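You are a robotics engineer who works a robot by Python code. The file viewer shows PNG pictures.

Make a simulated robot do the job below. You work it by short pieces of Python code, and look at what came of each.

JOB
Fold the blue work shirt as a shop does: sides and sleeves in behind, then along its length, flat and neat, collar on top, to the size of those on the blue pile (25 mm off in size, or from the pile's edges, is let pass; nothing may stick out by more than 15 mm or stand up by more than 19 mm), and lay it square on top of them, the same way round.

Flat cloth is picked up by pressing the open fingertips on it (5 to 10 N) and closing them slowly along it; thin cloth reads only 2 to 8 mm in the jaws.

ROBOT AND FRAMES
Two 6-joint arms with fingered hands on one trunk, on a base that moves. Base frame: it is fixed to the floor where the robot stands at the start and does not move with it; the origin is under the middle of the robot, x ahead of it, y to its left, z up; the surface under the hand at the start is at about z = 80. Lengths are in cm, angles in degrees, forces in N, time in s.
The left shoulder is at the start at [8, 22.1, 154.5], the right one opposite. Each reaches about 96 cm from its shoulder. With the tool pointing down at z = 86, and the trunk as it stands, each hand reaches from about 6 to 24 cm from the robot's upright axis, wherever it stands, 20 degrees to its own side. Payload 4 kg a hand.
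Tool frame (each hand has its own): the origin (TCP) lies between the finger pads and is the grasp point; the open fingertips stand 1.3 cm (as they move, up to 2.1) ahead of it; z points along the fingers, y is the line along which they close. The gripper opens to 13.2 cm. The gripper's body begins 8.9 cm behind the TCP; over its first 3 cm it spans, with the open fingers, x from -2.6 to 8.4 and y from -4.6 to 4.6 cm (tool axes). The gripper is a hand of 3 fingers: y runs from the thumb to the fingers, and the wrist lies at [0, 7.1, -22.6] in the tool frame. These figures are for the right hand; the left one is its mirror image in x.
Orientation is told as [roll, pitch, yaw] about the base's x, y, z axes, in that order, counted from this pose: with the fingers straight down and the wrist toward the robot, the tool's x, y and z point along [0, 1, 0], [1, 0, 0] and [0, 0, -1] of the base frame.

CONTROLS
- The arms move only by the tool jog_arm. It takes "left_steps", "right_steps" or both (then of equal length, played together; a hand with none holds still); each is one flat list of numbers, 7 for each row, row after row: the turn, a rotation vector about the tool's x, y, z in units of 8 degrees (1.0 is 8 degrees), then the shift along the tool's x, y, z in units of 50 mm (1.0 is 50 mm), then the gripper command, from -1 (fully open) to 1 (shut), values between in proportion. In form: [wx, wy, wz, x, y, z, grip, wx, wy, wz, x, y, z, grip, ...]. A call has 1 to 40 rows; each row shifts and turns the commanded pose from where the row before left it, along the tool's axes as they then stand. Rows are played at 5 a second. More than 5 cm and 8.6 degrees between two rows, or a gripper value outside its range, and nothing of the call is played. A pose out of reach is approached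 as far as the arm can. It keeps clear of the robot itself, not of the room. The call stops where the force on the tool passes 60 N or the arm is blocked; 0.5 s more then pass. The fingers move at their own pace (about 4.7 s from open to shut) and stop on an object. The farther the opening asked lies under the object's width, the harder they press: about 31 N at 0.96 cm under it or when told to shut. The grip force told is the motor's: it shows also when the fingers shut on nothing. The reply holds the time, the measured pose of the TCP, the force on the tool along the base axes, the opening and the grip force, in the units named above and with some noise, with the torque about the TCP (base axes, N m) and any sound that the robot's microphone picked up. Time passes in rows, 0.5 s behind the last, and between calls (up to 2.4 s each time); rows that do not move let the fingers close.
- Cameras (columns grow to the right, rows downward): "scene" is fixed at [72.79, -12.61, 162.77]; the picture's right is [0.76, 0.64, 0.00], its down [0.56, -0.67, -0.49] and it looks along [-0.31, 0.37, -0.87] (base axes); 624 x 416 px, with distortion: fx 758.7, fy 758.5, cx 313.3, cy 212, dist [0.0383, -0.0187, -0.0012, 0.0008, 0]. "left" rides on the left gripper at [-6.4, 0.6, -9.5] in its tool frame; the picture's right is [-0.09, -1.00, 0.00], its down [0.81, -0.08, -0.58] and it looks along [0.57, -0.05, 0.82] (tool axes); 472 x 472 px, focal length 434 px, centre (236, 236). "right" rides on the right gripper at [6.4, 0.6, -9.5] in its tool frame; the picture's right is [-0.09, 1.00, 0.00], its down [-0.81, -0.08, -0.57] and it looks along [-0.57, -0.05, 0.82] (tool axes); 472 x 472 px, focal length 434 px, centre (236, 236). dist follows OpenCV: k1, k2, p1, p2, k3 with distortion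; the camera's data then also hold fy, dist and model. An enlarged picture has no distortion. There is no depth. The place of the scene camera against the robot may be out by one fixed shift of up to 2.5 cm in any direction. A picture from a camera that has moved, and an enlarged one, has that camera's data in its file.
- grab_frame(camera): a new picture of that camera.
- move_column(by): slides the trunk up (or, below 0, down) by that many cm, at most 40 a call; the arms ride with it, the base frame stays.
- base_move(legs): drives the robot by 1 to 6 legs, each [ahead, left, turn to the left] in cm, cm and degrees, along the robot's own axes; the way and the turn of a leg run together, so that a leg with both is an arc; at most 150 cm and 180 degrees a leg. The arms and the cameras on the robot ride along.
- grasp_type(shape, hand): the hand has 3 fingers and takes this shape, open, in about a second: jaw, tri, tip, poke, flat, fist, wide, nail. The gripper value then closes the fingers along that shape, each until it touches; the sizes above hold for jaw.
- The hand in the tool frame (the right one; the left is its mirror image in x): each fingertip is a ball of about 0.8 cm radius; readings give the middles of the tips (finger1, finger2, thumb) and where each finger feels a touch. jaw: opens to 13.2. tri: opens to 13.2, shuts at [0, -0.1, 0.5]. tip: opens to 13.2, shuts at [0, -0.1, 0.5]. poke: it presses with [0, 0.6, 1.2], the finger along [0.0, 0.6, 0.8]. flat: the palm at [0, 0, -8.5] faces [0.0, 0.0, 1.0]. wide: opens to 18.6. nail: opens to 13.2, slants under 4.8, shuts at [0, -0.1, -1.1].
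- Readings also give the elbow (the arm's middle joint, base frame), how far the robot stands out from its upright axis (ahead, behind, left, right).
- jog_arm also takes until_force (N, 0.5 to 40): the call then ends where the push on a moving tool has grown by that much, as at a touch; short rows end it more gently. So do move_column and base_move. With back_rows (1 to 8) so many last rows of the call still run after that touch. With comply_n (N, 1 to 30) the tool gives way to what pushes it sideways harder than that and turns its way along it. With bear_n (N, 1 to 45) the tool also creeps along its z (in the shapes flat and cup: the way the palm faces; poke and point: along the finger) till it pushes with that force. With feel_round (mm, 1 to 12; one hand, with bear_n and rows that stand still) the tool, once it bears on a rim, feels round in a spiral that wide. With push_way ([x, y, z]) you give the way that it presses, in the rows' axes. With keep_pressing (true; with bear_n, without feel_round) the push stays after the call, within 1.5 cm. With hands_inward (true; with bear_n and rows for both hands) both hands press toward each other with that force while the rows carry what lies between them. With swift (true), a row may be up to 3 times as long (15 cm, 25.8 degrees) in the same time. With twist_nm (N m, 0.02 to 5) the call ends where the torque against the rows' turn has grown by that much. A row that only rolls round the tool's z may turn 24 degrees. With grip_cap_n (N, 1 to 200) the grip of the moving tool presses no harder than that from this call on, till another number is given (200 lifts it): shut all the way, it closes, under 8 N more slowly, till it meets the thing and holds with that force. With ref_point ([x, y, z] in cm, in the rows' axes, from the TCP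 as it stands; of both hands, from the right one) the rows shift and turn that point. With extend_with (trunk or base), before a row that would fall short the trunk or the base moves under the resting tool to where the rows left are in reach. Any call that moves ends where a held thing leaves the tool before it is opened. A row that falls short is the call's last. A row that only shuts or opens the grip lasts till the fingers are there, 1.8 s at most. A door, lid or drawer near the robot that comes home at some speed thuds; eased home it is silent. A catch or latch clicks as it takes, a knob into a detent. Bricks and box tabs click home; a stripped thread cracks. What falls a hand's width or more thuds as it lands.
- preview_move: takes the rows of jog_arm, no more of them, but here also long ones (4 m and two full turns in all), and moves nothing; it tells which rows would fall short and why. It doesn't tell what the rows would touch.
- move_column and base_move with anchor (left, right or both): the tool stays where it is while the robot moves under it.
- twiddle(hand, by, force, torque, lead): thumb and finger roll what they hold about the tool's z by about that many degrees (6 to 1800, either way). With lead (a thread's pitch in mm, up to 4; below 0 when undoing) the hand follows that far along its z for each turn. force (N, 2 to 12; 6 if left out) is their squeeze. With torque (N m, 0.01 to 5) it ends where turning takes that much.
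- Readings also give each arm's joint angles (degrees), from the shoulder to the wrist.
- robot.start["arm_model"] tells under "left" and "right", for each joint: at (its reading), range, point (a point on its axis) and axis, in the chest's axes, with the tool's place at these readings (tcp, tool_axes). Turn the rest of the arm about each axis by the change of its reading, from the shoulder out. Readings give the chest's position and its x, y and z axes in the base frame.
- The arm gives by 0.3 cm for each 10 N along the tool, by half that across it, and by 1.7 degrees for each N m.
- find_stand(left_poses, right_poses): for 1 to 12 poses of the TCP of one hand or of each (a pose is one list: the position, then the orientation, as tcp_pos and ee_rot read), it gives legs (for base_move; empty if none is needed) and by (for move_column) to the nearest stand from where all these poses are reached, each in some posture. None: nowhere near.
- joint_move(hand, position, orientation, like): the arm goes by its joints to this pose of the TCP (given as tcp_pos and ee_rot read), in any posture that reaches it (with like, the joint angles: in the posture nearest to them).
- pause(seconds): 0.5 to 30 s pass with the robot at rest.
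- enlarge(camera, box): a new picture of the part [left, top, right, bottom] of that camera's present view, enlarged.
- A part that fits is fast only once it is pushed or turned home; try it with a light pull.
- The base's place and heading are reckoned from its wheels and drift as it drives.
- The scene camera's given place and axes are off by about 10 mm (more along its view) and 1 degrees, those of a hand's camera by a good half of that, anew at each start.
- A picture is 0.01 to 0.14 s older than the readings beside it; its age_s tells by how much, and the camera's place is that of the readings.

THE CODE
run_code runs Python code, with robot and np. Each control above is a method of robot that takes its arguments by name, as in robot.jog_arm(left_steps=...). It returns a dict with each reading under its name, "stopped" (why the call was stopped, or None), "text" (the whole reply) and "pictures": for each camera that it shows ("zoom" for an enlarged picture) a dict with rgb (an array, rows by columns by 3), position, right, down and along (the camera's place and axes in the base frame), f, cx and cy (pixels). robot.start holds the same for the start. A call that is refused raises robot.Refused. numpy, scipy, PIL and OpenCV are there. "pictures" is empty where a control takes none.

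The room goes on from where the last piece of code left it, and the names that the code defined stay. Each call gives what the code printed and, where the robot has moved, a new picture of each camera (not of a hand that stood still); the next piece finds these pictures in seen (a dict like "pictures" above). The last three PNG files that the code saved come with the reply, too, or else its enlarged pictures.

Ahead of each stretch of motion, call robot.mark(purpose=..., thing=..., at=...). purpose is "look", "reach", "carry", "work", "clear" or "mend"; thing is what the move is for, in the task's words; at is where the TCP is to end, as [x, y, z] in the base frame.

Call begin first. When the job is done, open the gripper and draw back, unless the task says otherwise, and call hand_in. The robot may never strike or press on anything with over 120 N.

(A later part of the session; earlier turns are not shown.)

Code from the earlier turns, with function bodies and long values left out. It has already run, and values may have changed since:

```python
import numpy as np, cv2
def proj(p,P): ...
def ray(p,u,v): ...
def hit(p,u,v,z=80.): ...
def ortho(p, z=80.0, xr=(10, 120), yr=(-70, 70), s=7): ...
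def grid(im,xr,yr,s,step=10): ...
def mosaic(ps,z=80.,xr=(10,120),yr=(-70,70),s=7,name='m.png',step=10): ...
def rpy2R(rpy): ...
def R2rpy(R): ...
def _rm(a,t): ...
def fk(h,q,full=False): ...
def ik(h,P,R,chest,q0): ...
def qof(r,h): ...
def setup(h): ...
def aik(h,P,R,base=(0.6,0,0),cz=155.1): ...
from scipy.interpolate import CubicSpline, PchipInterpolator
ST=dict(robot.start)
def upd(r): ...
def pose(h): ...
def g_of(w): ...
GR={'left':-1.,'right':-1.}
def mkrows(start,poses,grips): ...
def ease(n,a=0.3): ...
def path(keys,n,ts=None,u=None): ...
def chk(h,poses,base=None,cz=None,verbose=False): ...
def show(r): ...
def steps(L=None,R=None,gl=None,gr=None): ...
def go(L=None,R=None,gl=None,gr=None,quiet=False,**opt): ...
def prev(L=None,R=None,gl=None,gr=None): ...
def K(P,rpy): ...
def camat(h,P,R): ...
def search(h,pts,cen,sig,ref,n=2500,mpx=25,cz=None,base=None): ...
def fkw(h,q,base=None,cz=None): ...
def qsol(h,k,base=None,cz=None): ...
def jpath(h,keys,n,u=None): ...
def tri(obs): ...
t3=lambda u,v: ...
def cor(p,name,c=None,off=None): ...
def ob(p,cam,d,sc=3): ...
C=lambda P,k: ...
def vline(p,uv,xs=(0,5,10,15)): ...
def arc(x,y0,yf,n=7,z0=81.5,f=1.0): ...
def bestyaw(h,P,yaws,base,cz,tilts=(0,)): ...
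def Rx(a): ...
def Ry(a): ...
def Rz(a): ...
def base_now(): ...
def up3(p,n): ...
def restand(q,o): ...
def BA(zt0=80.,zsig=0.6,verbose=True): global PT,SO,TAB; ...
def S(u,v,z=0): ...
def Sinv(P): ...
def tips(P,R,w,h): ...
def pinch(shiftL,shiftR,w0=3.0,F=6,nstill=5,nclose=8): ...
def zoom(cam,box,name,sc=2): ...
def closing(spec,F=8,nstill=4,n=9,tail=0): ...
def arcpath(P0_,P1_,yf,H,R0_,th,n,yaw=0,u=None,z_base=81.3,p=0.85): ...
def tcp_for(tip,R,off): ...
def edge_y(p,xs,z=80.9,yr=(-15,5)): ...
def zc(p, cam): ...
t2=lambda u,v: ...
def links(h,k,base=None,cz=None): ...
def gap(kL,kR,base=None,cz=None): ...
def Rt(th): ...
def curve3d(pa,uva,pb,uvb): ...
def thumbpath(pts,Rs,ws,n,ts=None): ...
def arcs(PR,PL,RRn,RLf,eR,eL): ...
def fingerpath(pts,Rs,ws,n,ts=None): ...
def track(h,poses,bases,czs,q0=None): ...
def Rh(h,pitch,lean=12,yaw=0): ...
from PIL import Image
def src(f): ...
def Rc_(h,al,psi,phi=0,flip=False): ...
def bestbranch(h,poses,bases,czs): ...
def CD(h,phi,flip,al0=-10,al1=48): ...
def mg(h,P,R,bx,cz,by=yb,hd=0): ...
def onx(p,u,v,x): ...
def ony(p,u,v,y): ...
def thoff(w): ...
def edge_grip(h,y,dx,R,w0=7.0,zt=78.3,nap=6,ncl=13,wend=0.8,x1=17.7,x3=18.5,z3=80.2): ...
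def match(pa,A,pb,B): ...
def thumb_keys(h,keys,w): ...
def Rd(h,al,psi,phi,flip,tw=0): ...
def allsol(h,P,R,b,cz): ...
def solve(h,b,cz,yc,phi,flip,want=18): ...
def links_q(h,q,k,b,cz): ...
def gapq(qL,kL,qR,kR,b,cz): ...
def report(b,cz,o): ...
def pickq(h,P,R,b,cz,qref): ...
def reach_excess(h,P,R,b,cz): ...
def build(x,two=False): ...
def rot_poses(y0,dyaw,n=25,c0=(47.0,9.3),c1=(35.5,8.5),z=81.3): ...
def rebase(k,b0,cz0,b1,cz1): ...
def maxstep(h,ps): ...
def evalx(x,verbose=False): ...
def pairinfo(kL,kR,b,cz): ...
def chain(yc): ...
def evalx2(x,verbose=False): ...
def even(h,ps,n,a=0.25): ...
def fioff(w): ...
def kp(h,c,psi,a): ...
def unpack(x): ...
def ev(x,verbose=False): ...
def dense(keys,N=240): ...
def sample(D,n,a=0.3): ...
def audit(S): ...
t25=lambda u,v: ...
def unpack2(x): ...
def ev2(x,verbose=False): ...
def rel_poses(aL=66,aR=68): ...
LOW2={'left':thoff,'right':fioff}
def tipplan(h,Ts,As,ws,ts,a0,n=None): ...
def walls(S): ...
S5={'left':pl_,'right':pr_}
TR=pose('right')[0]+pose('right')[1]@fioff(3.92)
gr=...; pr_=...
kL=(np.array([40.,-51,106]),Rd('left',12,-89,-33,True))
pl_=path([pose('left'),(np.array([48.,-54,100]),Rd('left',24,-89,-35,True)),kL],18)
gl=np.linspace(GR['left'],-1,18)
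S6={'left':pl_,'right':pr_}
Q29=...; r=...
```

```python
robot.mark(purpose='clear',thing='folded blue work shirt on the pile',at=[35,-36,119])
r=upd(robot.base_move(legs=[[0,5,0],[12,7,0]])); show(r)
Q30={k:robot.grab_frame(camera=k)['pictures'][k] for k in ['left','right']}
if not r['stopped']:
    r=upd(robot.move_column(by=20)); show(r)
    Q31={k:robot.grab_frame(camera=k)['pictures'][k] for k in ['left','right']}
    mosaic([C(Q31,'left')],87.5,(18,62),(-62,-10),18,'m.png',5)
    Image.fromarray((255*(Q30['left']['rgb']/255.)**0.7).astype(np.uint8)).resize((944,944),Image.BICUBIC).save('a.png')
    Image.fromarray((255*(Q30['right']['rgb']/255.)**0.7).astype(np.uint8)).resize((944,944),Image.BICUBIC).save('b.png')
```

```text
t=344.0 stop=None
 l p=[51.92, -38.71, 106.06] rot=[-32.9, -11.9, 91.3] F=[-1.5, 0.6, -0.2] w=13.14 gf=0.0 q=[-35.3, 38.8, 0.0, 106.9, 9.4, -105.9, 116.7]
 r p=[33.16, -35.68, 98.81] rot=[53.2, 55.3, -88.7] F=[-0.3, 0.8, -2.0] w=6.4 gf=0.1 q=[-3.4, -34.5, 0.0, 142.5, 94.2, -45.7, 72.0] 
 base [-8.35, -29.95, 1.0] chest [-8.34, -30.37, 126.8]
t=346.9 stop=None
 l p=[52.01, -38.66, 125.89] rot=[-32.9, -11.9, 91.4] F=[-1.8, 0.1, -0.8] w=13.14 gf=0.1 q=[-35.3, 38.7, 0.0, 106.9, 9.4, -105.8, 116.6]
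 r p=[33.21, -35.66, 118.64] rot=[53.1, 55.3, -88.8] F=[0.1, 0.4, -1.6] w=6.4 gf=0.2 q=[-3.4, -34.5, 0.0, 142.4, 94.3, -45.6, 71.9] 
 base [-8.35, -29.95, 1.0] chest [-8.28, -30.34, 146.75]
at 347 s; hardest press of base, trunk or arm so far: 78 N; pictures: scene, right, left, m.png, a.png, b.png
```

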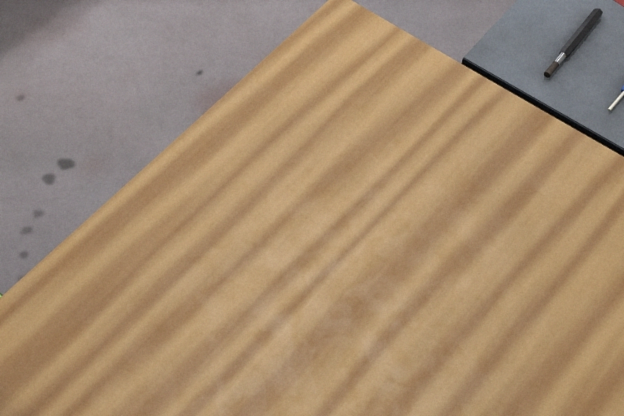

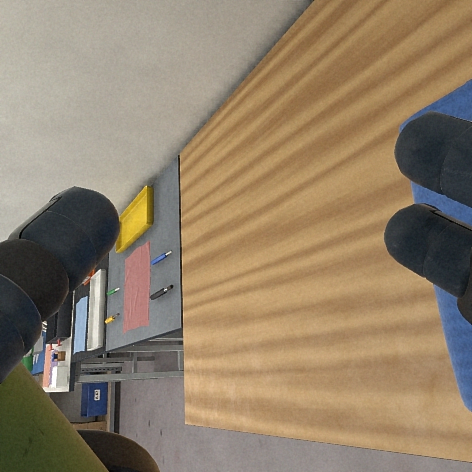

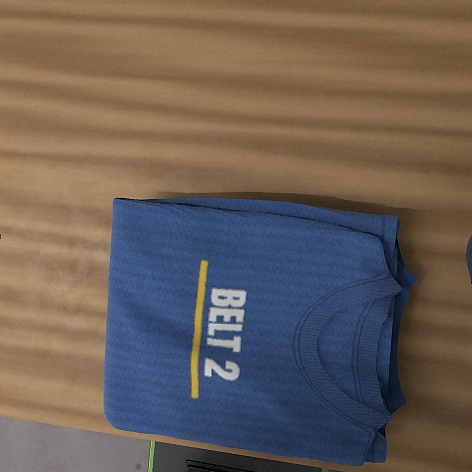

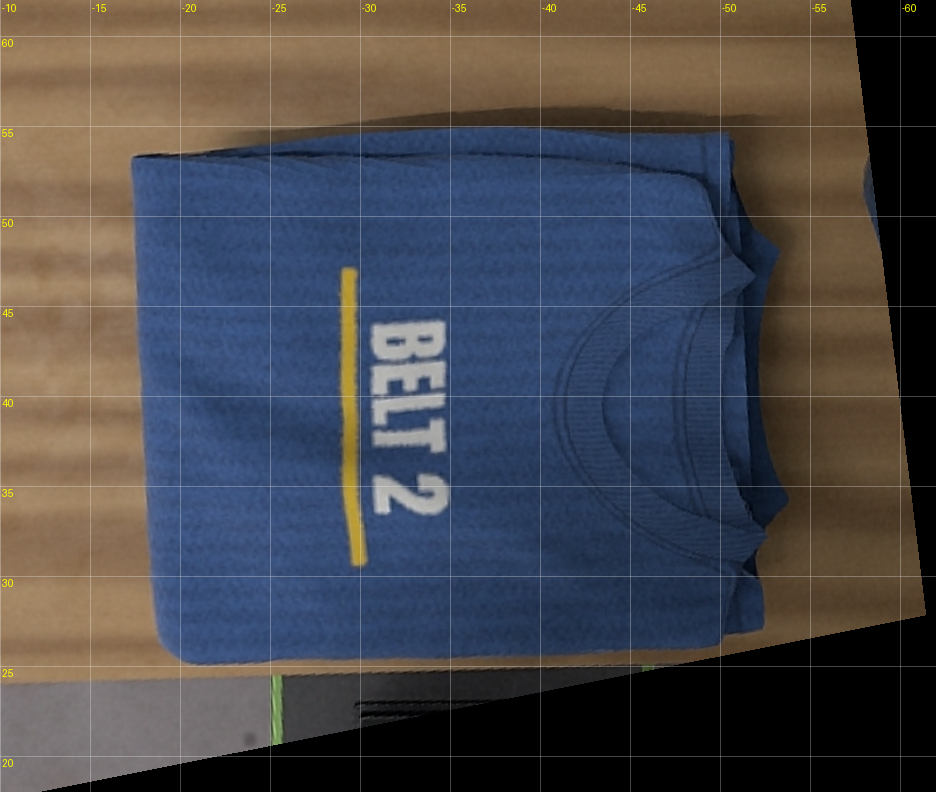

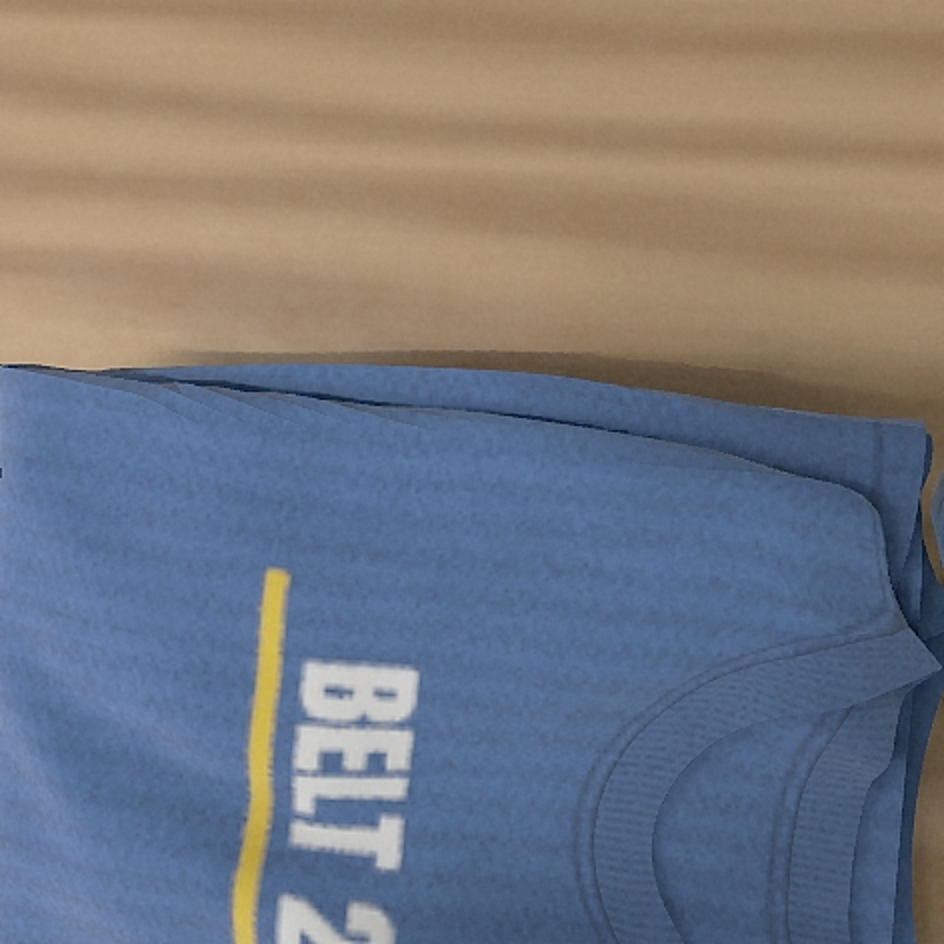

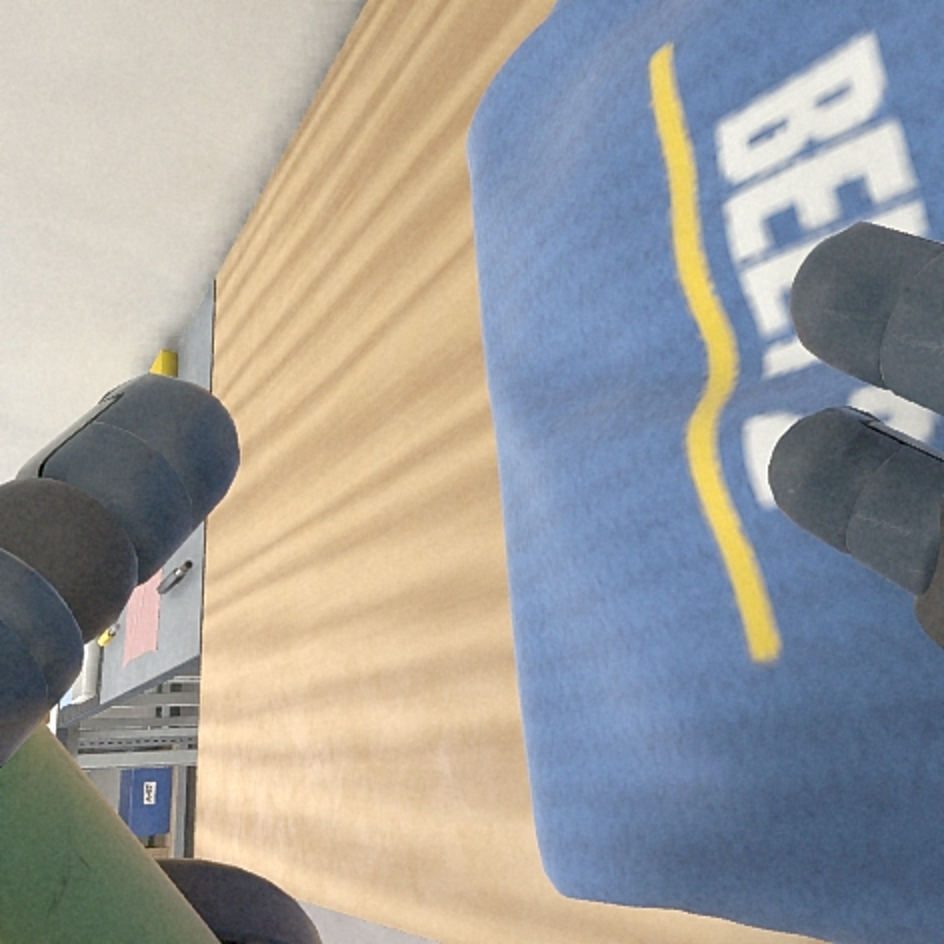

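```python
l0=C(Q30,'left'); r0=C(Q30,'right'); l1=C(Q31,'left'); l9=C(Q29,'left'); r9=C(Q29,'right')
Z31=cor(zoom('left',[90,170,420,472],'a.png',2),'left')
print(np.round(l0['position'],1),np.round(l1['position'],1),np.round(r0['position'],1),np.round(l9['position'],1))
print('line far end',tri([(l0,t2(279,569)),(r0,t2(664,44)),(l1,(204,261))]))
print('line near end',tri([(r0,t2(767,661)),(l1,(195,398))]),tri([(r9,(230,181)),(l1,(195,398))]))
print('far tip',tri([(l0,t2(941,667)),(l1,(402,289)),(l9,(306,139))]))
print('near tip',tri([(l1,(391,415)),(l9,(292,347))]))
print('hem far',tri([(l1,(398,216)),(l9,(297,20)),(l0,t2(928,425))]))
print('hem near',tri([(l1,(385,462)),(l9,(281,418))]))
print('pile far tip',tri([(l1,(416,280)),(l9,(336,133))]),'near',tri([(l1,(406,402)),(l9,(320,327))]))
print('fold far',tri([(l1,(113,198)),(l0,t2(2,366))]))
print('neck low',tri([(l1,(317,341)),(l9,(176,232))]))
# dense stereo between the two left pictures of the same stand and the earlier one: plane sweep
def sweep(refs,xr=(24,57),yr=(-56,-15),s=6,zs=np.arange(84,92.01,0.2),win=15):
    cost=[]
    for z_ in zs:
        ims=[];ms=[]
        for p in refs:
            im,m=ortho(p,z_,xr,yr,s); g=im.astype(np.float32)[...,:3].mean(2); g=g-cv2.GaussianBlur(g,(0,0),5); ims.append(g); ms.append(m)
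        a,b_=ims; num=cv2.boxFilter(a*b_,-1,(win,win)); den=np.sqrt(cv2.boxFilter(a*a,-1,(win,win))*cv2.boxFilter(b_*b_,-1,(win,win)))+1e-3
        cost.append(np.where(ms[0]&ms[1],num/den,-1))
    cost=np.array(cost); return zs[cost.argmax(0)],cost.max(0)
Hh,Sc=sweep([l0,r0]); 
for x in range(52,26,-3): print(x,' '.join(('%5.1f'%Hh[int((57-x)*6),int((-15-y)*6)] if Sc[int((57-x)*6),int((-15-y)*6)]>0.5 else '   . ') for y in range(-19,-54,-3)))
```

```text
[ 52.4 -40.4 117.8] [ 52.5 -40.4 137.6] [ 29.9 -43.7 104.2] [ 40.5 -52.6 117.7]
line far end (array([ 47.28815465, -29.98125616,  89.49850433]), [[1.1, -1.1], [-3.8, 4.0], [1.6, -0.2]])
line near end (array([ 31.12775226, -30.28918364,  88.78356652]), [[0.2, -0.2], [-0.1, 0.1]]) (array([ 31.2480989 , -30.35763058,  88.96979692]), [[-0.3, 0.3], [0.2, -0.2]])
far tip (array([ 46.52894638, -52.18345683,  86.88451617]), [[-1.0, -1.2], [0.9, 0.8], [-0.6, -0.2]])
near tip (array([ 31.54220635, -52.91522402,  85.37480187]), [[-0.5, 0.8], [0.7, -1.3]])
hem far (array([ 54.53343452, -50.71178686,  87.15202382]), [[0.6, 1.2], [-0.2, -0.2], [-1.0, -1.9]])
hem near (array([ 26.58229345, -52.65073442,  86.58708769]), [[-0.1, 0.4], [0.1, -0.5]])
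pile far tip (array([ 47.6070878 , -54.26038618,  84.08587196]), [[1.0, -0.5], [-1.5, 0.8]]) near (array([ 32.87327273, -54.83420433,  83.81801342]), [[-0.1, 0.1], [0.0, -0.1]])
fold far (array([ 53.2296743 , -17.19505872,  87.32502294]), [[-0.1, 0.5], [0.1, -0.8]])
neck low (array([ 39.12413864, -43.46558626,  86.28091249]), [[-0.6, 0.8], [1.0, -1.2]])
52  88.2  88.8    .     .     .     .     .     .     .     .     .     . 
49    .     .     .     .     .     .     .     .     .     .     .     . 
46    .     .     .   89.6  89.0    .     .     .     .     .     .     . 
43    .     .     .   89.4  89.0    .     .     .     .     .     .     . 
40    .   89.4    .   89.0  88.6    .     .     .     .     .     .     . 
37    .     .     .   89.4    .     .     .     .     .     .     .     . 
34    .     .     .     .     .     .     .     .     .     .     .     . 
31  84.0    .     .     .     .     .     .     .     .     .     .     . 
28    .     .     .     .     .     .     .     .     .     .     .     .
at 347 s; hardest press of base, trunk or arm so far: 78 N; pictures: a.png
```

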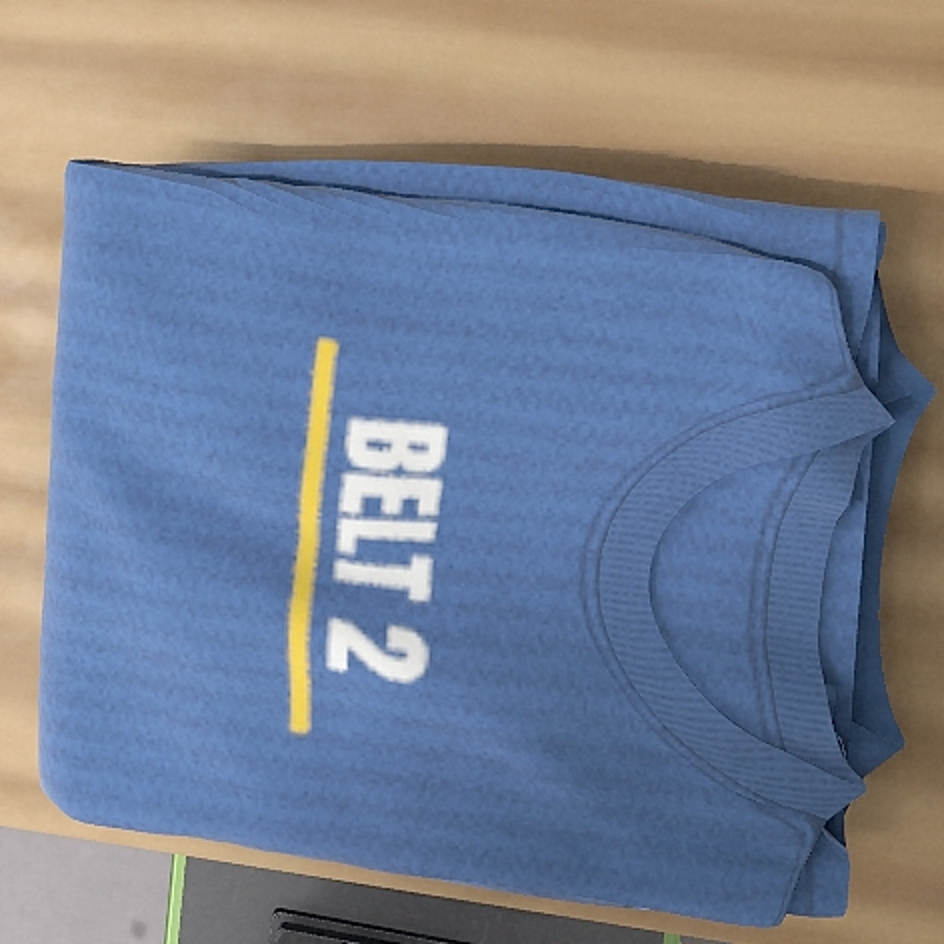

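```python
bA=base_now(); czA=ST['chest position'][2]; qL0,qR0=qof(ST,'left'),qof(ST,'right')
for aL,pL_,aR,pR_ in [(0,-10,0,10),(10,-15,10,15),(0,-20,0,20),(-10,-15,10,20),(0,0,15,20)]:
    o=[]
    for d in ((0,0,0),(1.6,-2.8,0),(0,0,6)):
        kL=(np.array([48.5,-43,87.5])+d,Rd('left',aL,-89,pL_,True)); kR=(np.array([30.,-43.5,87.5])+d,Rd('right',aR,-89,pR_,False))
        qL,mL=pickq('left',*kL,bA,czA,qL0); qR,mR=pickq('right',*kR,bA,czA,qR0)
        o.append((round(mL),round(mR),round(float(gapq(qL,kL,qR,kR,bA,czA)),1)))
    print((aL,pL_,aR,pR_),o,np.round(qL),np.round(qR))
```

```text
(0, -10, 0, 10) [(50, 29, 4.2), (43, 25, 4.2), (44, 21, 4.2)] [-32.  24.  75.  30. -71. 116.] [ -3. -17. 124.  40. -94.  97.]
(10, -15, 10, 15) [(50, 30, 3.8), (41, 25, 3.8), (43, 24, 3.7)] [-37.  26.  74.  18. -72. 119.] [  5. -20. 123.  51. -91.  87.]
(0, -20, 0, 20) [(43, 30, 3.3), (40, 32, 3.3), (51, 20, 3.3)] [-34.  19.  81.  25. -64. 114.] [ -3. -23. 127.  39. -83.  88.]
(-10, -15, 10, 20) [(44, 33, 6.1), (41, 30, 6.1), (51, 23, 6.1)] [-30.  18.  81.  39. -64. 109.] [  5. -23. 124.  51. -86.  82.]
(0, 0, 15, 20) [(42, 32, 8.9), (30, 27, 8.9), (39, 25, 8.9)] [-30.  30.  66.  35. -76. 118.] [ 10. -23. 122.  57. -88.  80.]
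at 347 s; hardest press of base, trunk or arm so far: 78 N; pictures: none, as the robot has not moved
```

```python
RD={'left':Rd('left',8,-89,-3,True),'right':Rd('right',8,-89,12,False)}
TD={'left':np.array([48.7,-44.0,87.9]),'right':np.array([30.2,-44.6,88.1])}
kD={h:(TD[h]-RD[h]@LOW2[h](5.0),RD[h]) for h in RD}
n=22; D={}
for h in RD:
    up_=(kD[h][0]+np.array([0,0,6.]),RD[h])
    D[h]=path([pose(h),up_,kD[h]],200,ts=[0,0.78,1],u=np.linspace(0,1,201))
S7=sample(D,n); audit(S7); walls(S7)
gl=[g_of(w) for w in np.interp(np.arange(1,n+1),[0,17],[13.1,5])]; gr=[g_of(w) for w in np.interp(np.arange(1,n+1),[0,10],[6.4,5])]
r=prev(S7['left'],S7['right'],gl,gr)
if 'fall short' not in r['text']:
    robot.mark(purpose='reach',thing='shoulders of the blue work shirt on the pile',at=[39.5,-41,88.8])
    r=go(S7['left'],S7['right'],gl,gr)
    for h in('left','right'): print(h,[np.round(pose(h)[0]+pose(h)[1]@np.array(t_),1) for t_ in ST[h+'_fingertips']])
    Q32={k:robot.grab_frame(camera=k)['pictures'][k] for k in ['left','right']}
```

```text
left margin [10 10 11 13 14 15 17 18 20 21 23 25 26 28 30 31 33 35 38 40 42 43] step [2.  2.4]
right margin [ 5  5  5  5  6  6  7  7  8  9 10 11 13 14 16 18 21 24 26 28 29 30] step [1.8 4.8]
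gap [3.3 3.6 4.1 4.7 5.3 5.9 6.5 6.8 7.  7.3 7.4 7.5 7.4 7.1 6.8 6.5 6.3 6.2
 6.2 6.2 6.2 6.2]
left wrist y [-36.  -36.2 -36.4 -36.7 -36.8 -36.9 -37.  -36.9 -36.8 -36.7 -36.7] elbow y [-23.1 -22.6 -21.8 -21.1 -20.4 -19.9 -19.5 -19.3 -19.3 -19.2 -19.3]
right wrist y [-51.5 -52.4 -53.6 -54.5 -55.1 -55.2 -54.9 -53.8 -52.  -51.6 -51.6] elbow y [-53.3 -52.3 -51.1 -50.4 -50.1 -50.3 -50.9 -51.7 -52.5 -52.6 -52.6]
every row is in reach
left fingertips at the last pose, as now bent (base frame): [[49.7, -33.3, 89.5], [47.3, -33.3, 89.4], [48.8, -48.1, 87.5]]
right fingertips at the last pose, as now bent (base frame): [[31.5, -45.4, 88.3], [29.1, -45.4, 87.9], [30.1, -37.4, 89.4]]
t=351.7 stop=None
 l p=[48.67, -40.65, 88.95] rot=[-3.1, -8.0, 91.2] F=[-1.2, 0.4, 1.0] w=5.06 gf=0.1 q=[-31.6, 29.1, 0.0, 61.3, 26.6, -71.9, 116.5]
 r p=[30.11, -41.44, 89.25] rot=[12.0, 8.0, -88.9] F=[0.0, -0.1, -0.5] w=5.04 gf=0.2 q=[-1.0, -19.2, 0.0, 115.7, 47.9, -84.7, 87.4] 
 base [-8.35, -29.95, 1.0] chest [-8.2, -30.34, 146.76]
left [array([ 49.8, -37.3,  89. ]), array([ 47.4, -37.2,  88.9]), array([ 48.7, -44. ,  88.1])]
right [array([ 31.5, -44.6,  88.5]), array([ 29.1, -44.6,  88. ]), array([ 30.2, -38. ,  89.3])]
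at 352 s; hardest press of base, trunk or arm so far: 78 N; pictures: scene, right, left
```

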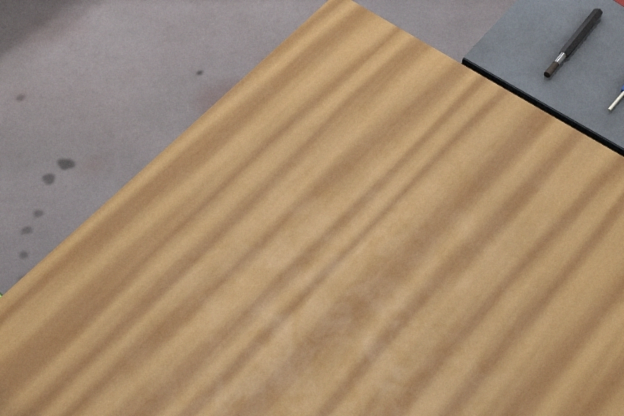

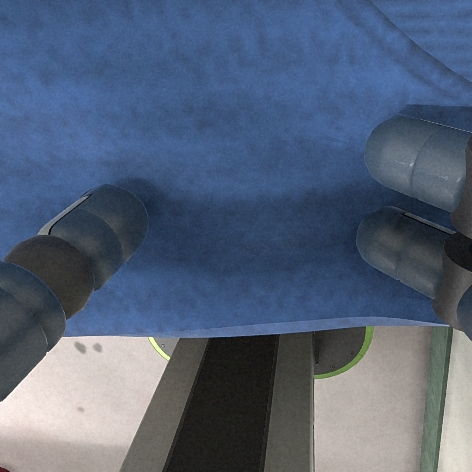

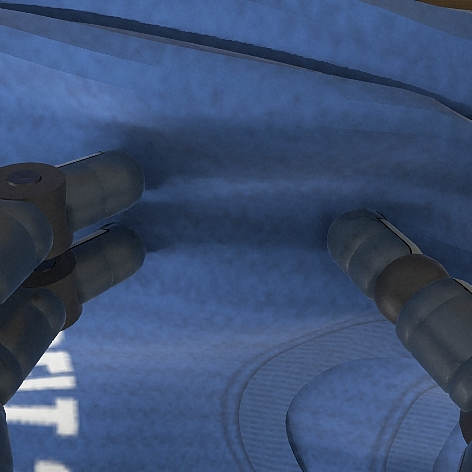

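```python
DV={'left':np.array([1.5,-2.2,0]),'right':np.array([1.5,-2.8,0])}; S8={}
for h in DV:
    P0_,R0_=pose(h); ps=[(P0_+[0,0,-0.3],R0_)]+[(P0_+[0,0,-0.6],R0_)]*4
    ps+=[(P0_+[0,0,-0.6]+DV[h]*u,R0_) for u in ease(8)]; S8[h]=ps
robot.mark(purpose='work',thing='top half of the blue work shirt on the pile',at=[40.9,-43.5,88.2])
r=go(S8['left'],S8['right'],bear_n=2)
for h in('left','right'): print(h,[np.round(pose(h)[0]+pose(h)[1]@np.array(t_),1) for t_ in ST[h+'_fingertips']])
Q33={k:robot.grab_frame(camera=k)['pictures'][k] for k in ['left','right']}
```

```text
t=355.0 stop=None
 l p=[50.09, -42.85, 88.58] rot=[-3.2, -7.9, 91.2] F=[-1.9, 2.0, 1.9] w=5.04 gf=0.1 q=[-32.7, 34.3, 0.0, 52.0, 27.0, -67.6, 115.6]
 r p=[31.55, -44.14, 88.68] rot=[12.0, 7.9, -88.9] F=[-0.6, 1.9, 2.1] w=5.08 gf=0.1 q=[4.9, -16.9, 0.0, 113.0, 48.7, -88.8, 83.3] 
 base [-8.35, -29.95, 1.0] chest [-8.23, -30.28, 146.76]
left [array([ 51.2, -39.5,  88.6]), array([ 48.8, -39.4,  88.5]), array([ 50.2, -46.2,  87.7])]
right [array([ 32.9, -47.3,  87.9]), array([ 30.6, -47.4,  87.5]), array([ 31.6, -40.7,  88.7])]
at 356 s; hardest press of base, trunk or arm so far: 78 N; pictures: scene, right, left
```

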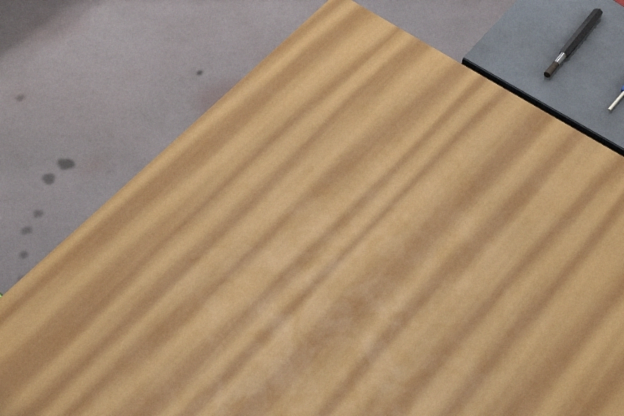

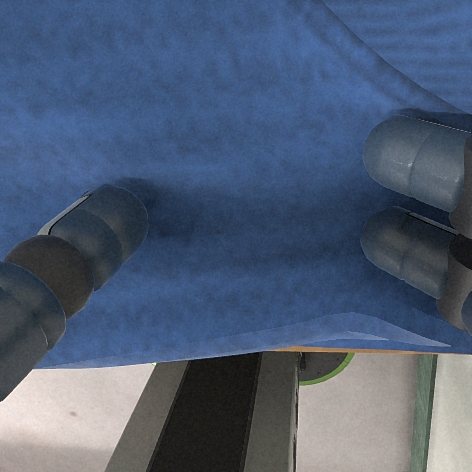

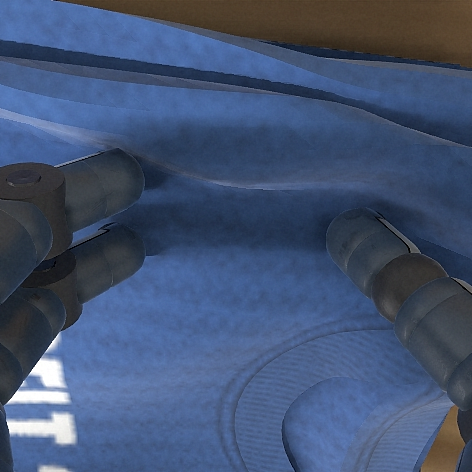

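```python
kE={'left':(np.array([43.,-42,111]),Rd('left',6,-89,-32,True)),'right':(np.array([24.5,-44,103]),Rd('right',25,-89,40,False))}
D={h:path([pose(h),(pose(h)[0]+[0,0,5.],pose(h)[1]),kE[h]],200,ts=[0,0.25,1],u=np.linspace(0,1,201)) for h in kE}
n=18; S9=sample(D,n); audit(S9); walls(S9)
g=[g_of(w) for w in np.interp(np.arange(1,n+1),[0,4,18],[5,5,13.2])]
r=prev(S9['left'],S9['right'],g,g)
if 'fall short' not in r['text']:
    robot.mark(purpose='clear',thing='blue work shirt on the pile',at=[43,-42,111])
    r=go(S9['left'],S9['right'],g,g)
    Q34={k:robot.grab_frame(camera=k)['pictures'][k] for k in ['left','right']}
    mosaic([C(Q34,'left')],87.5,(18,62),(-62,-10),18,'m.png',5)
    Image.fromarray((255*(Q34['left']['rgb']/255.)**0.7).astype(np.uint8)).resize((944,944),Image.BICUBIC).save('a.png')
    Image.fromarray((255*(Q34['right']['rgb']/255.)**0.7).astype(np.uint8)).resize((944,944),Image.BICUBIC).save('b.png')
```

```text
left margin [40 42 43 41 39 37 36 35 34 34 33 32 31 31 30 29 29 29] step [1.6 2.8]
right margin [25 24 22 21 20 22 21 19 17 15 13 12 11 10 10  9  9  9] step [1.4 3.2]
gap [6.2 6.2 6.2 6.2 6.2 6.3 6.3 6.4 6.6 6.8 7.  7.3 7.7 8.  8.4 8.8 9.2 9.4]
left wrist y [-38.9 -38.9 -38.9 -38.7 -38.5 -38.2 -37.8 -37.5 -37.2] elbow y [-21.  -20.9 -20.7 -20.  -19.5 -19.  -18.5 -18.2 -18. ]
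right wrist y [-54.3 -54.3 -54.5 -55.5 -56.3 -56.9 -57.4 -57.7 -57.9] elbow y [-51.8 -51.8 -51.7 -51.1 -50.2 -48.9 -47.  -44.7 -42.5]
right hand would fall short: row 11, 12, 13, 14, 15, 16, 17, 18 (row 11: the arm would meet the robot's body; short by 0.5 cm and 1.0 degrees; the last pose is in reach with the trunk moved by -60.0 cm; with extend_with the robot looks for a place from which the rows are in reach)
left fingertips at the last pose, as now bent (base frame): [[44.3, -38.8, 111.5], [42.3, -38.7, 110.2], [43.3, -45.4, 110.2]]
right fingertips at the last pose, as now bent (base frame): [[25.8, -47.3, 101.8], [24.0, -46.7, 100.4], [24.7, -40.9, 104.0]]
at 356 s; hardest press of base, trunk or arm so far: 78 N; pictures: scene
```

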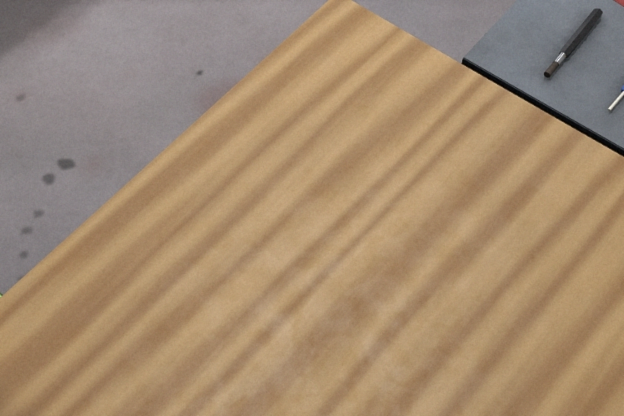

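```python
kE['right']=(np.array([24.5,-41,99]),Rd('right',15,-89,30,False))
D={h:path([pose(h),(pose(h)[0]+[0,0,5.],pose(h)[1]),kE[h]],200,ts=[0,0.25,1],u=np.linspace(0,1,201)) for h in kE}
S9=sample(D,n); audit(S9); walls(S9)
r=prev(S9['left'],S9['right'],g,g)
if 'fall short' not in r['text']:
    robot.mark(purpose='clear',thing='blue work shirt on the pile',at=[43,-42,111])
    r=go(S9['left'],S9['right'],g,g)
    Q34={k:robot.grab_frame(camera=k)['pictures'][k] for k in ['left','right']}
    mosaic([C(Q34,'left')],87.5,(18,62),(-62,-10),18,'m.png',5)
    Image.fromarray((255*(Q34['left']['rgb']/255.)**0.7).astype(np.uint8)).resize((944,944),Image.BICUBIC).save('a.png')
    Image.fromarray((255*(Q34['right']['rgb']/255.)**0.7).astype(np.uint8)).resize((944,944),Image.BICUBIC).save('b.png')
```

```text
left margin [40 42 43 41 39 38 36 35 35 34 33 32 31 31 30 29 29 29] step [1.6 2.8]
right margin [25 24 22 21 20 21 22 20 18 17 15 14 13 12 11 10 10 10] step [1.4 1.9]
gap [6.2 6.2 6.2 6.2 6.2 6.1 6.  5.9 5.9 5.9 6.1 6.2 6.5 6.9 7.3 7.8 8.2 8.4]
left wrist y [-38.9 -38.9 -38.9 -38.7 -38.5 -38.2 -37.8 -37.5 -37.2] elbow y [-21.  -20.9 -20.7 -20.1 -19.5 -19.  -18.5 -18.2 -18. ]
right wrist y [-54.3 -54.3 -54.3 -54.6 -54.6 -54.4 -54.  -53.6 -53.2] elbow y [-51.8 -51.8 -51.8 -51.6 -51.3 -51.  -50.9 -50.9 -51. ]
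every row is in reach
left fingertips at the last pose, as now bent (base frame): [[44.3, -38.8, 111.5], [42.3, -38.7, 110.2], [43.3, -45.4, 110.3]]
right fingertips at the last pose, as now bent (base frame): [[25.9, -44.4, 98.2], [23.8, -44.2, 97.0], [24.7, -37.8, 99.4]]
t=359.8 stop=None
 l p=[43.08, -42.03, 110.94] rot=[-31.9, -6.0, 90.6] F=[-1.6, 0.6, -0.4] w=13.2 gf=0.0 q=[-43.1, 16.4, 0.0, 113.3, 8.1, -85.9, 122.4]
 r p=[24.5, -41.12, 98.86] rot=[30.0, 15.2, -88.9] F=[0.6, 0.6, -0.9] w=13.16 gf=0.0 q=[4.8, -39.2, 0.0, 136.6, 58.4, -75.8, 73.4] 
 base [-8.35, -29.95, 1.0] chest [-8.34, -30.33, 146.76]
at 360 s; hardest press of base, trunk or arm so far: 78 N; pictures: scene, right, left, m.png, a.png, b.png
```

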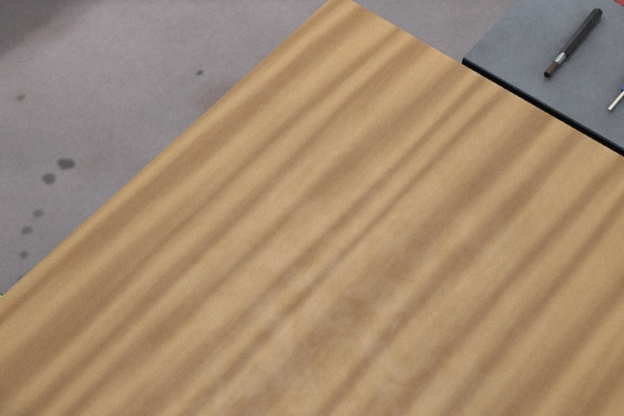

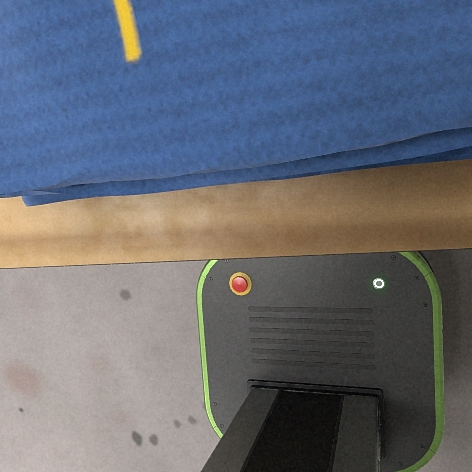

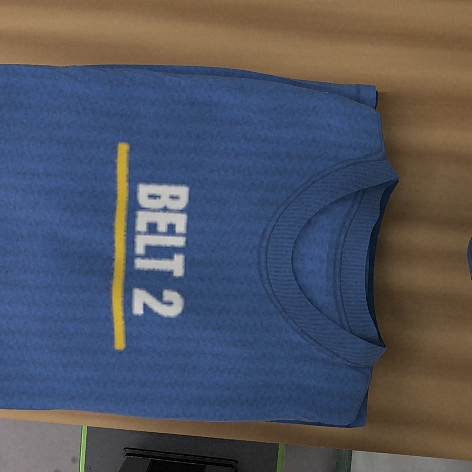

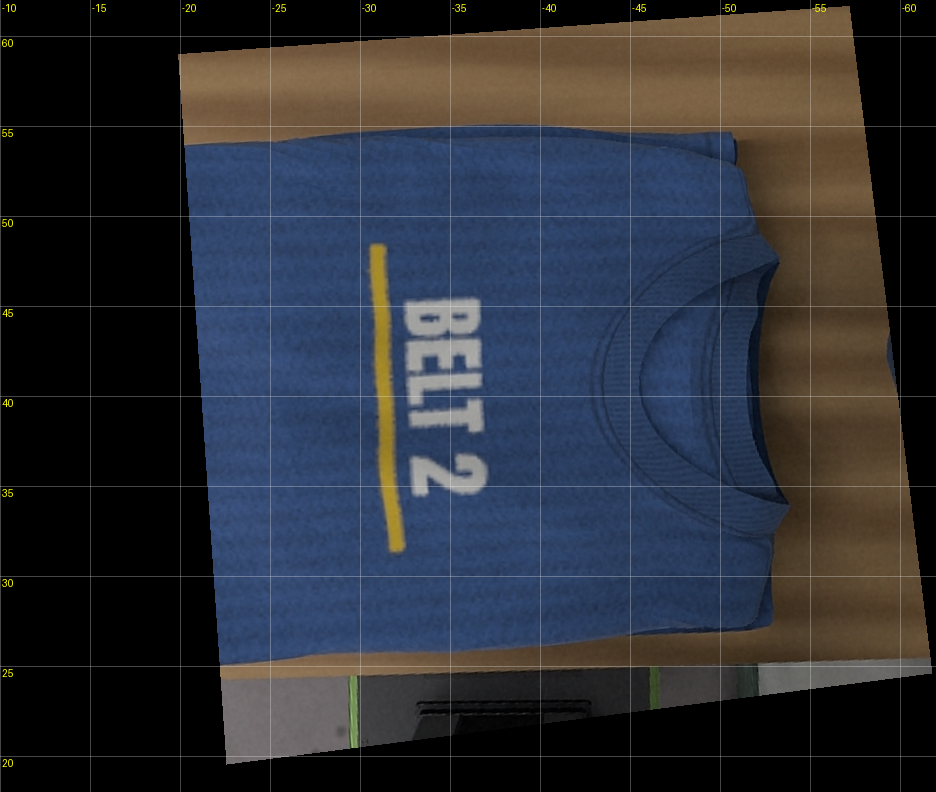

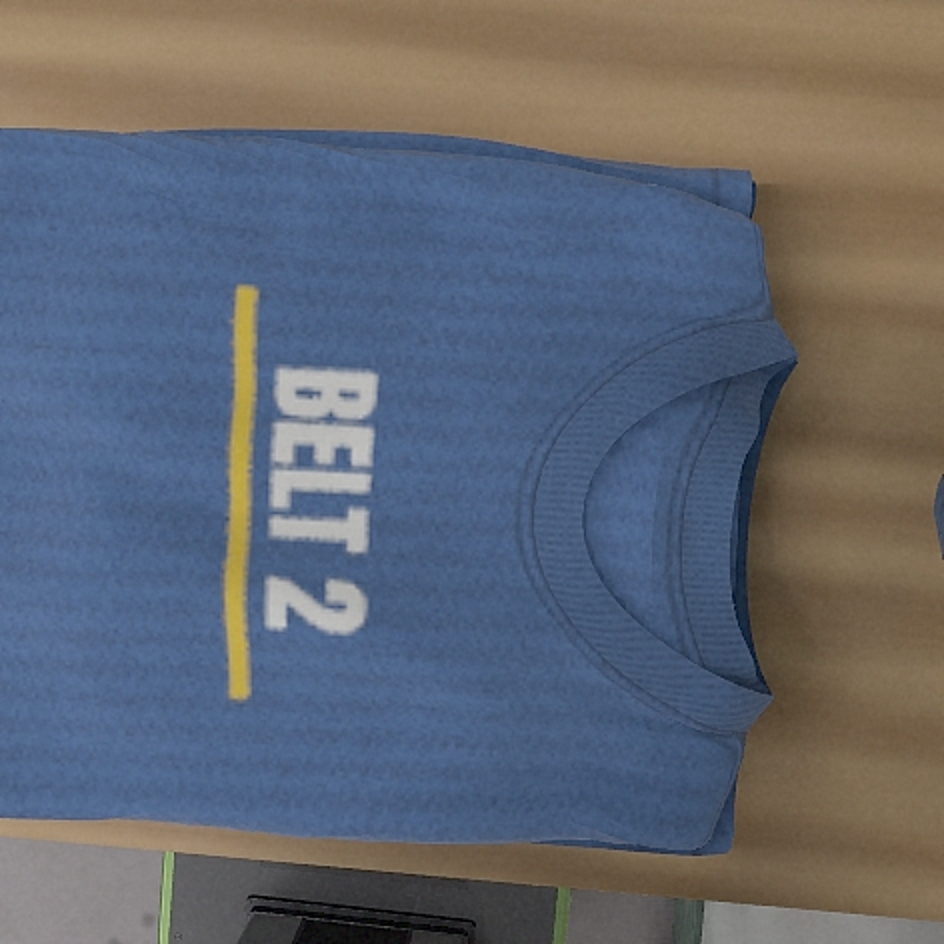

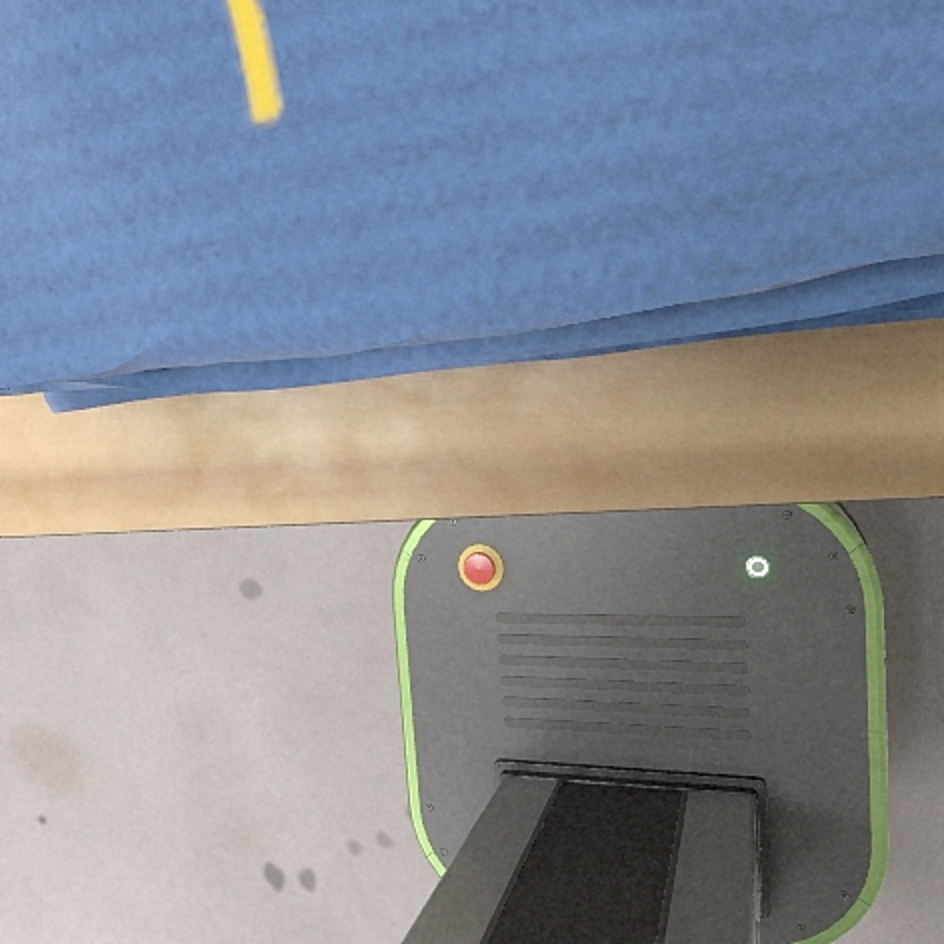

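```python
Z34=cor(robot.enlarge(camera='left',box=[0,60,372,432])['pictures']['zoom'],'left')
kF=(np.array([43.,-27,110]),Rd('left',-8,-89,-32,True)); pl_=path([pose('left'),kF],9)
print(np.round(chk('left',pl_)))
r=prev(pl_,None)
if 'fall short' not in r['text']:
    robot.mark(purpose='look',thing='blue work shirt on the pile',at=[43,-27,110])
    r=go(pl_,None)
    Q35={k:robot.grab_frame(camera=k)['pictures'][k] for k in ['left']}
    mosaic([C(Q35,'left')],87.5,(18,62),(-62,-10),18,'m.png',5)
    def avg(cam,n=8):
        ps=[robot.grab_frame(camera=cam)['pictures'][cam] for i in range(n)]; p=dict(ps[0]); p['rgb']=np.mean([q['rgb'] for q in ps],0).round().astype(np.uint8); return cor(p,cam)
    A35=avg('left')
    Hh,Sc=sweep([C(Q34,'left'),A35],win=19)
    print('   ',' '.join('%5d'%y for y in range(-21,-52,-2)))
    for x in range(54,25,-2): print(x,' '.join(('%5.1f'%Hh[int((57-x)*6),int((-15-y)*6)] if Sc[int((57-x)*6),int((-15-y)*6)]>0.45 else '   . ') for y in range(-21,-52,-2)))
```

```text
[29. 29. 27. 25. 23. 21. 20. 19. 18.]
every row is in reach
left fingertips at the last pose, as now bent (base frame): [[44.1, -19.6, 109.2], [42.1, -19.9, 107.9], [43.3, -34.6, 110.7]]
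t=362.5 stop=None
 l p=[42.93, -26.93, 110.03] rot=[-32.0, 7.9, 91.0] F=[-2.5, -0.1, -0.1] w=13.2 gf=0.1 q=[-17.3, 0.3, 0.0, 129.1, 34.9, -83.3, 108.7]
 r p=[24.48, -41.07, 98.86] rot=[29.9, 15.2, -88.9] F=[0.6, 0.6, -1.0] w=13.16 gf=0.1 q=[4.8, -39.3, 0.0, 136.6, 58.4, -75.8, 73.4] 
 base [-8.35, -29.95, 1.0] chest [-8.35, -30.25, 146.76]
      -21   -23   -25   -27   -29   -31   -33   -35   -37   -39   -41   -43   -45   -47   -49   -51
54    .   85.8  88.8  88.8  89.4  89.2  89.2  88.8  89.0  87.4  87.4  87.4  87.6  87.6  87.2    . 
52    .     .   89.2  89.4  89.4  90.8  91.8  92.0  91.8  91.2  90.6  90.6  90.6  88.8  87.8  88.0
50    .     .   89.2  89.4  89.4  89.2  89.2  89.0  88.6  88.2  88.0  87.8  87.8  87.8  88.0  88.0
48    .   84.4  89.6  89.8  89.8  89.6  89.6  89.2  88.0  88.0  87.8  87.8  88.0  88.2  88.2    . 
46    .   86.0  89.8  89.8  89.8  89.4  89.0  88.2  88.0  88.0  88.0  88.0  87.6  88.0  88.0    . 
44    .     .   89.8  89.8  89.6  89.0  88.8  88.4  88.2  88.0  88.0  87.2  87.2  87.4  88.0  89.2
42    .     .   89.6  89.6  89.4  89.2  89.0  88.6  88.2  87.8  87.2  87.0  87.0  87.0  87.2  89.8
40    .     .   89.0  89.4  89.4  89.0  88.8  88.4  88.0  87.4  87.2  87.0  87.0  87.0  87.0  90.2
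38    .     .     .   89.8  89.8  89.0  89.0  88.8  88.0  88.0  87.4  87.0  87.0  87.0  87.0  90.6
36    .   84.6  88.6  90.0  89.8  89.6  89.6  89.4  89.0  88.8  88.4  87.2  87.8  87.8  87.2    . 
34    .     .     .   89.6  89.6  89.4  89.4  89.4  89.2  89.0  88.6  88.2  87.8  87.8  87.8  87.8
32    .     .   89.2  89.4  89.4  89.2  89.2  89.0  88.8  88.6  88.6  88.4  88.0  87.8  87.8  87.8
30    .     .     .   89.2  89.2  89.0  89.0  88.8  88.8  88.6  88.6  88.4  88.0  87.8  88.0  87.6
28    .     .   87.8  89.0  87.8  90.6  90.4  90.4  88.8  88.8  88.6  88.4  88.4  88.0  87.0  87.6
26    .     .   87.2  87.2  87.2  87.0  87.0  86.8  87.4    .     .     .     .   86.0  85.2  85.2
at 363 s; hardest press of base, trunk or arm so far: 78 N; pictures: scene, left, m.png
```

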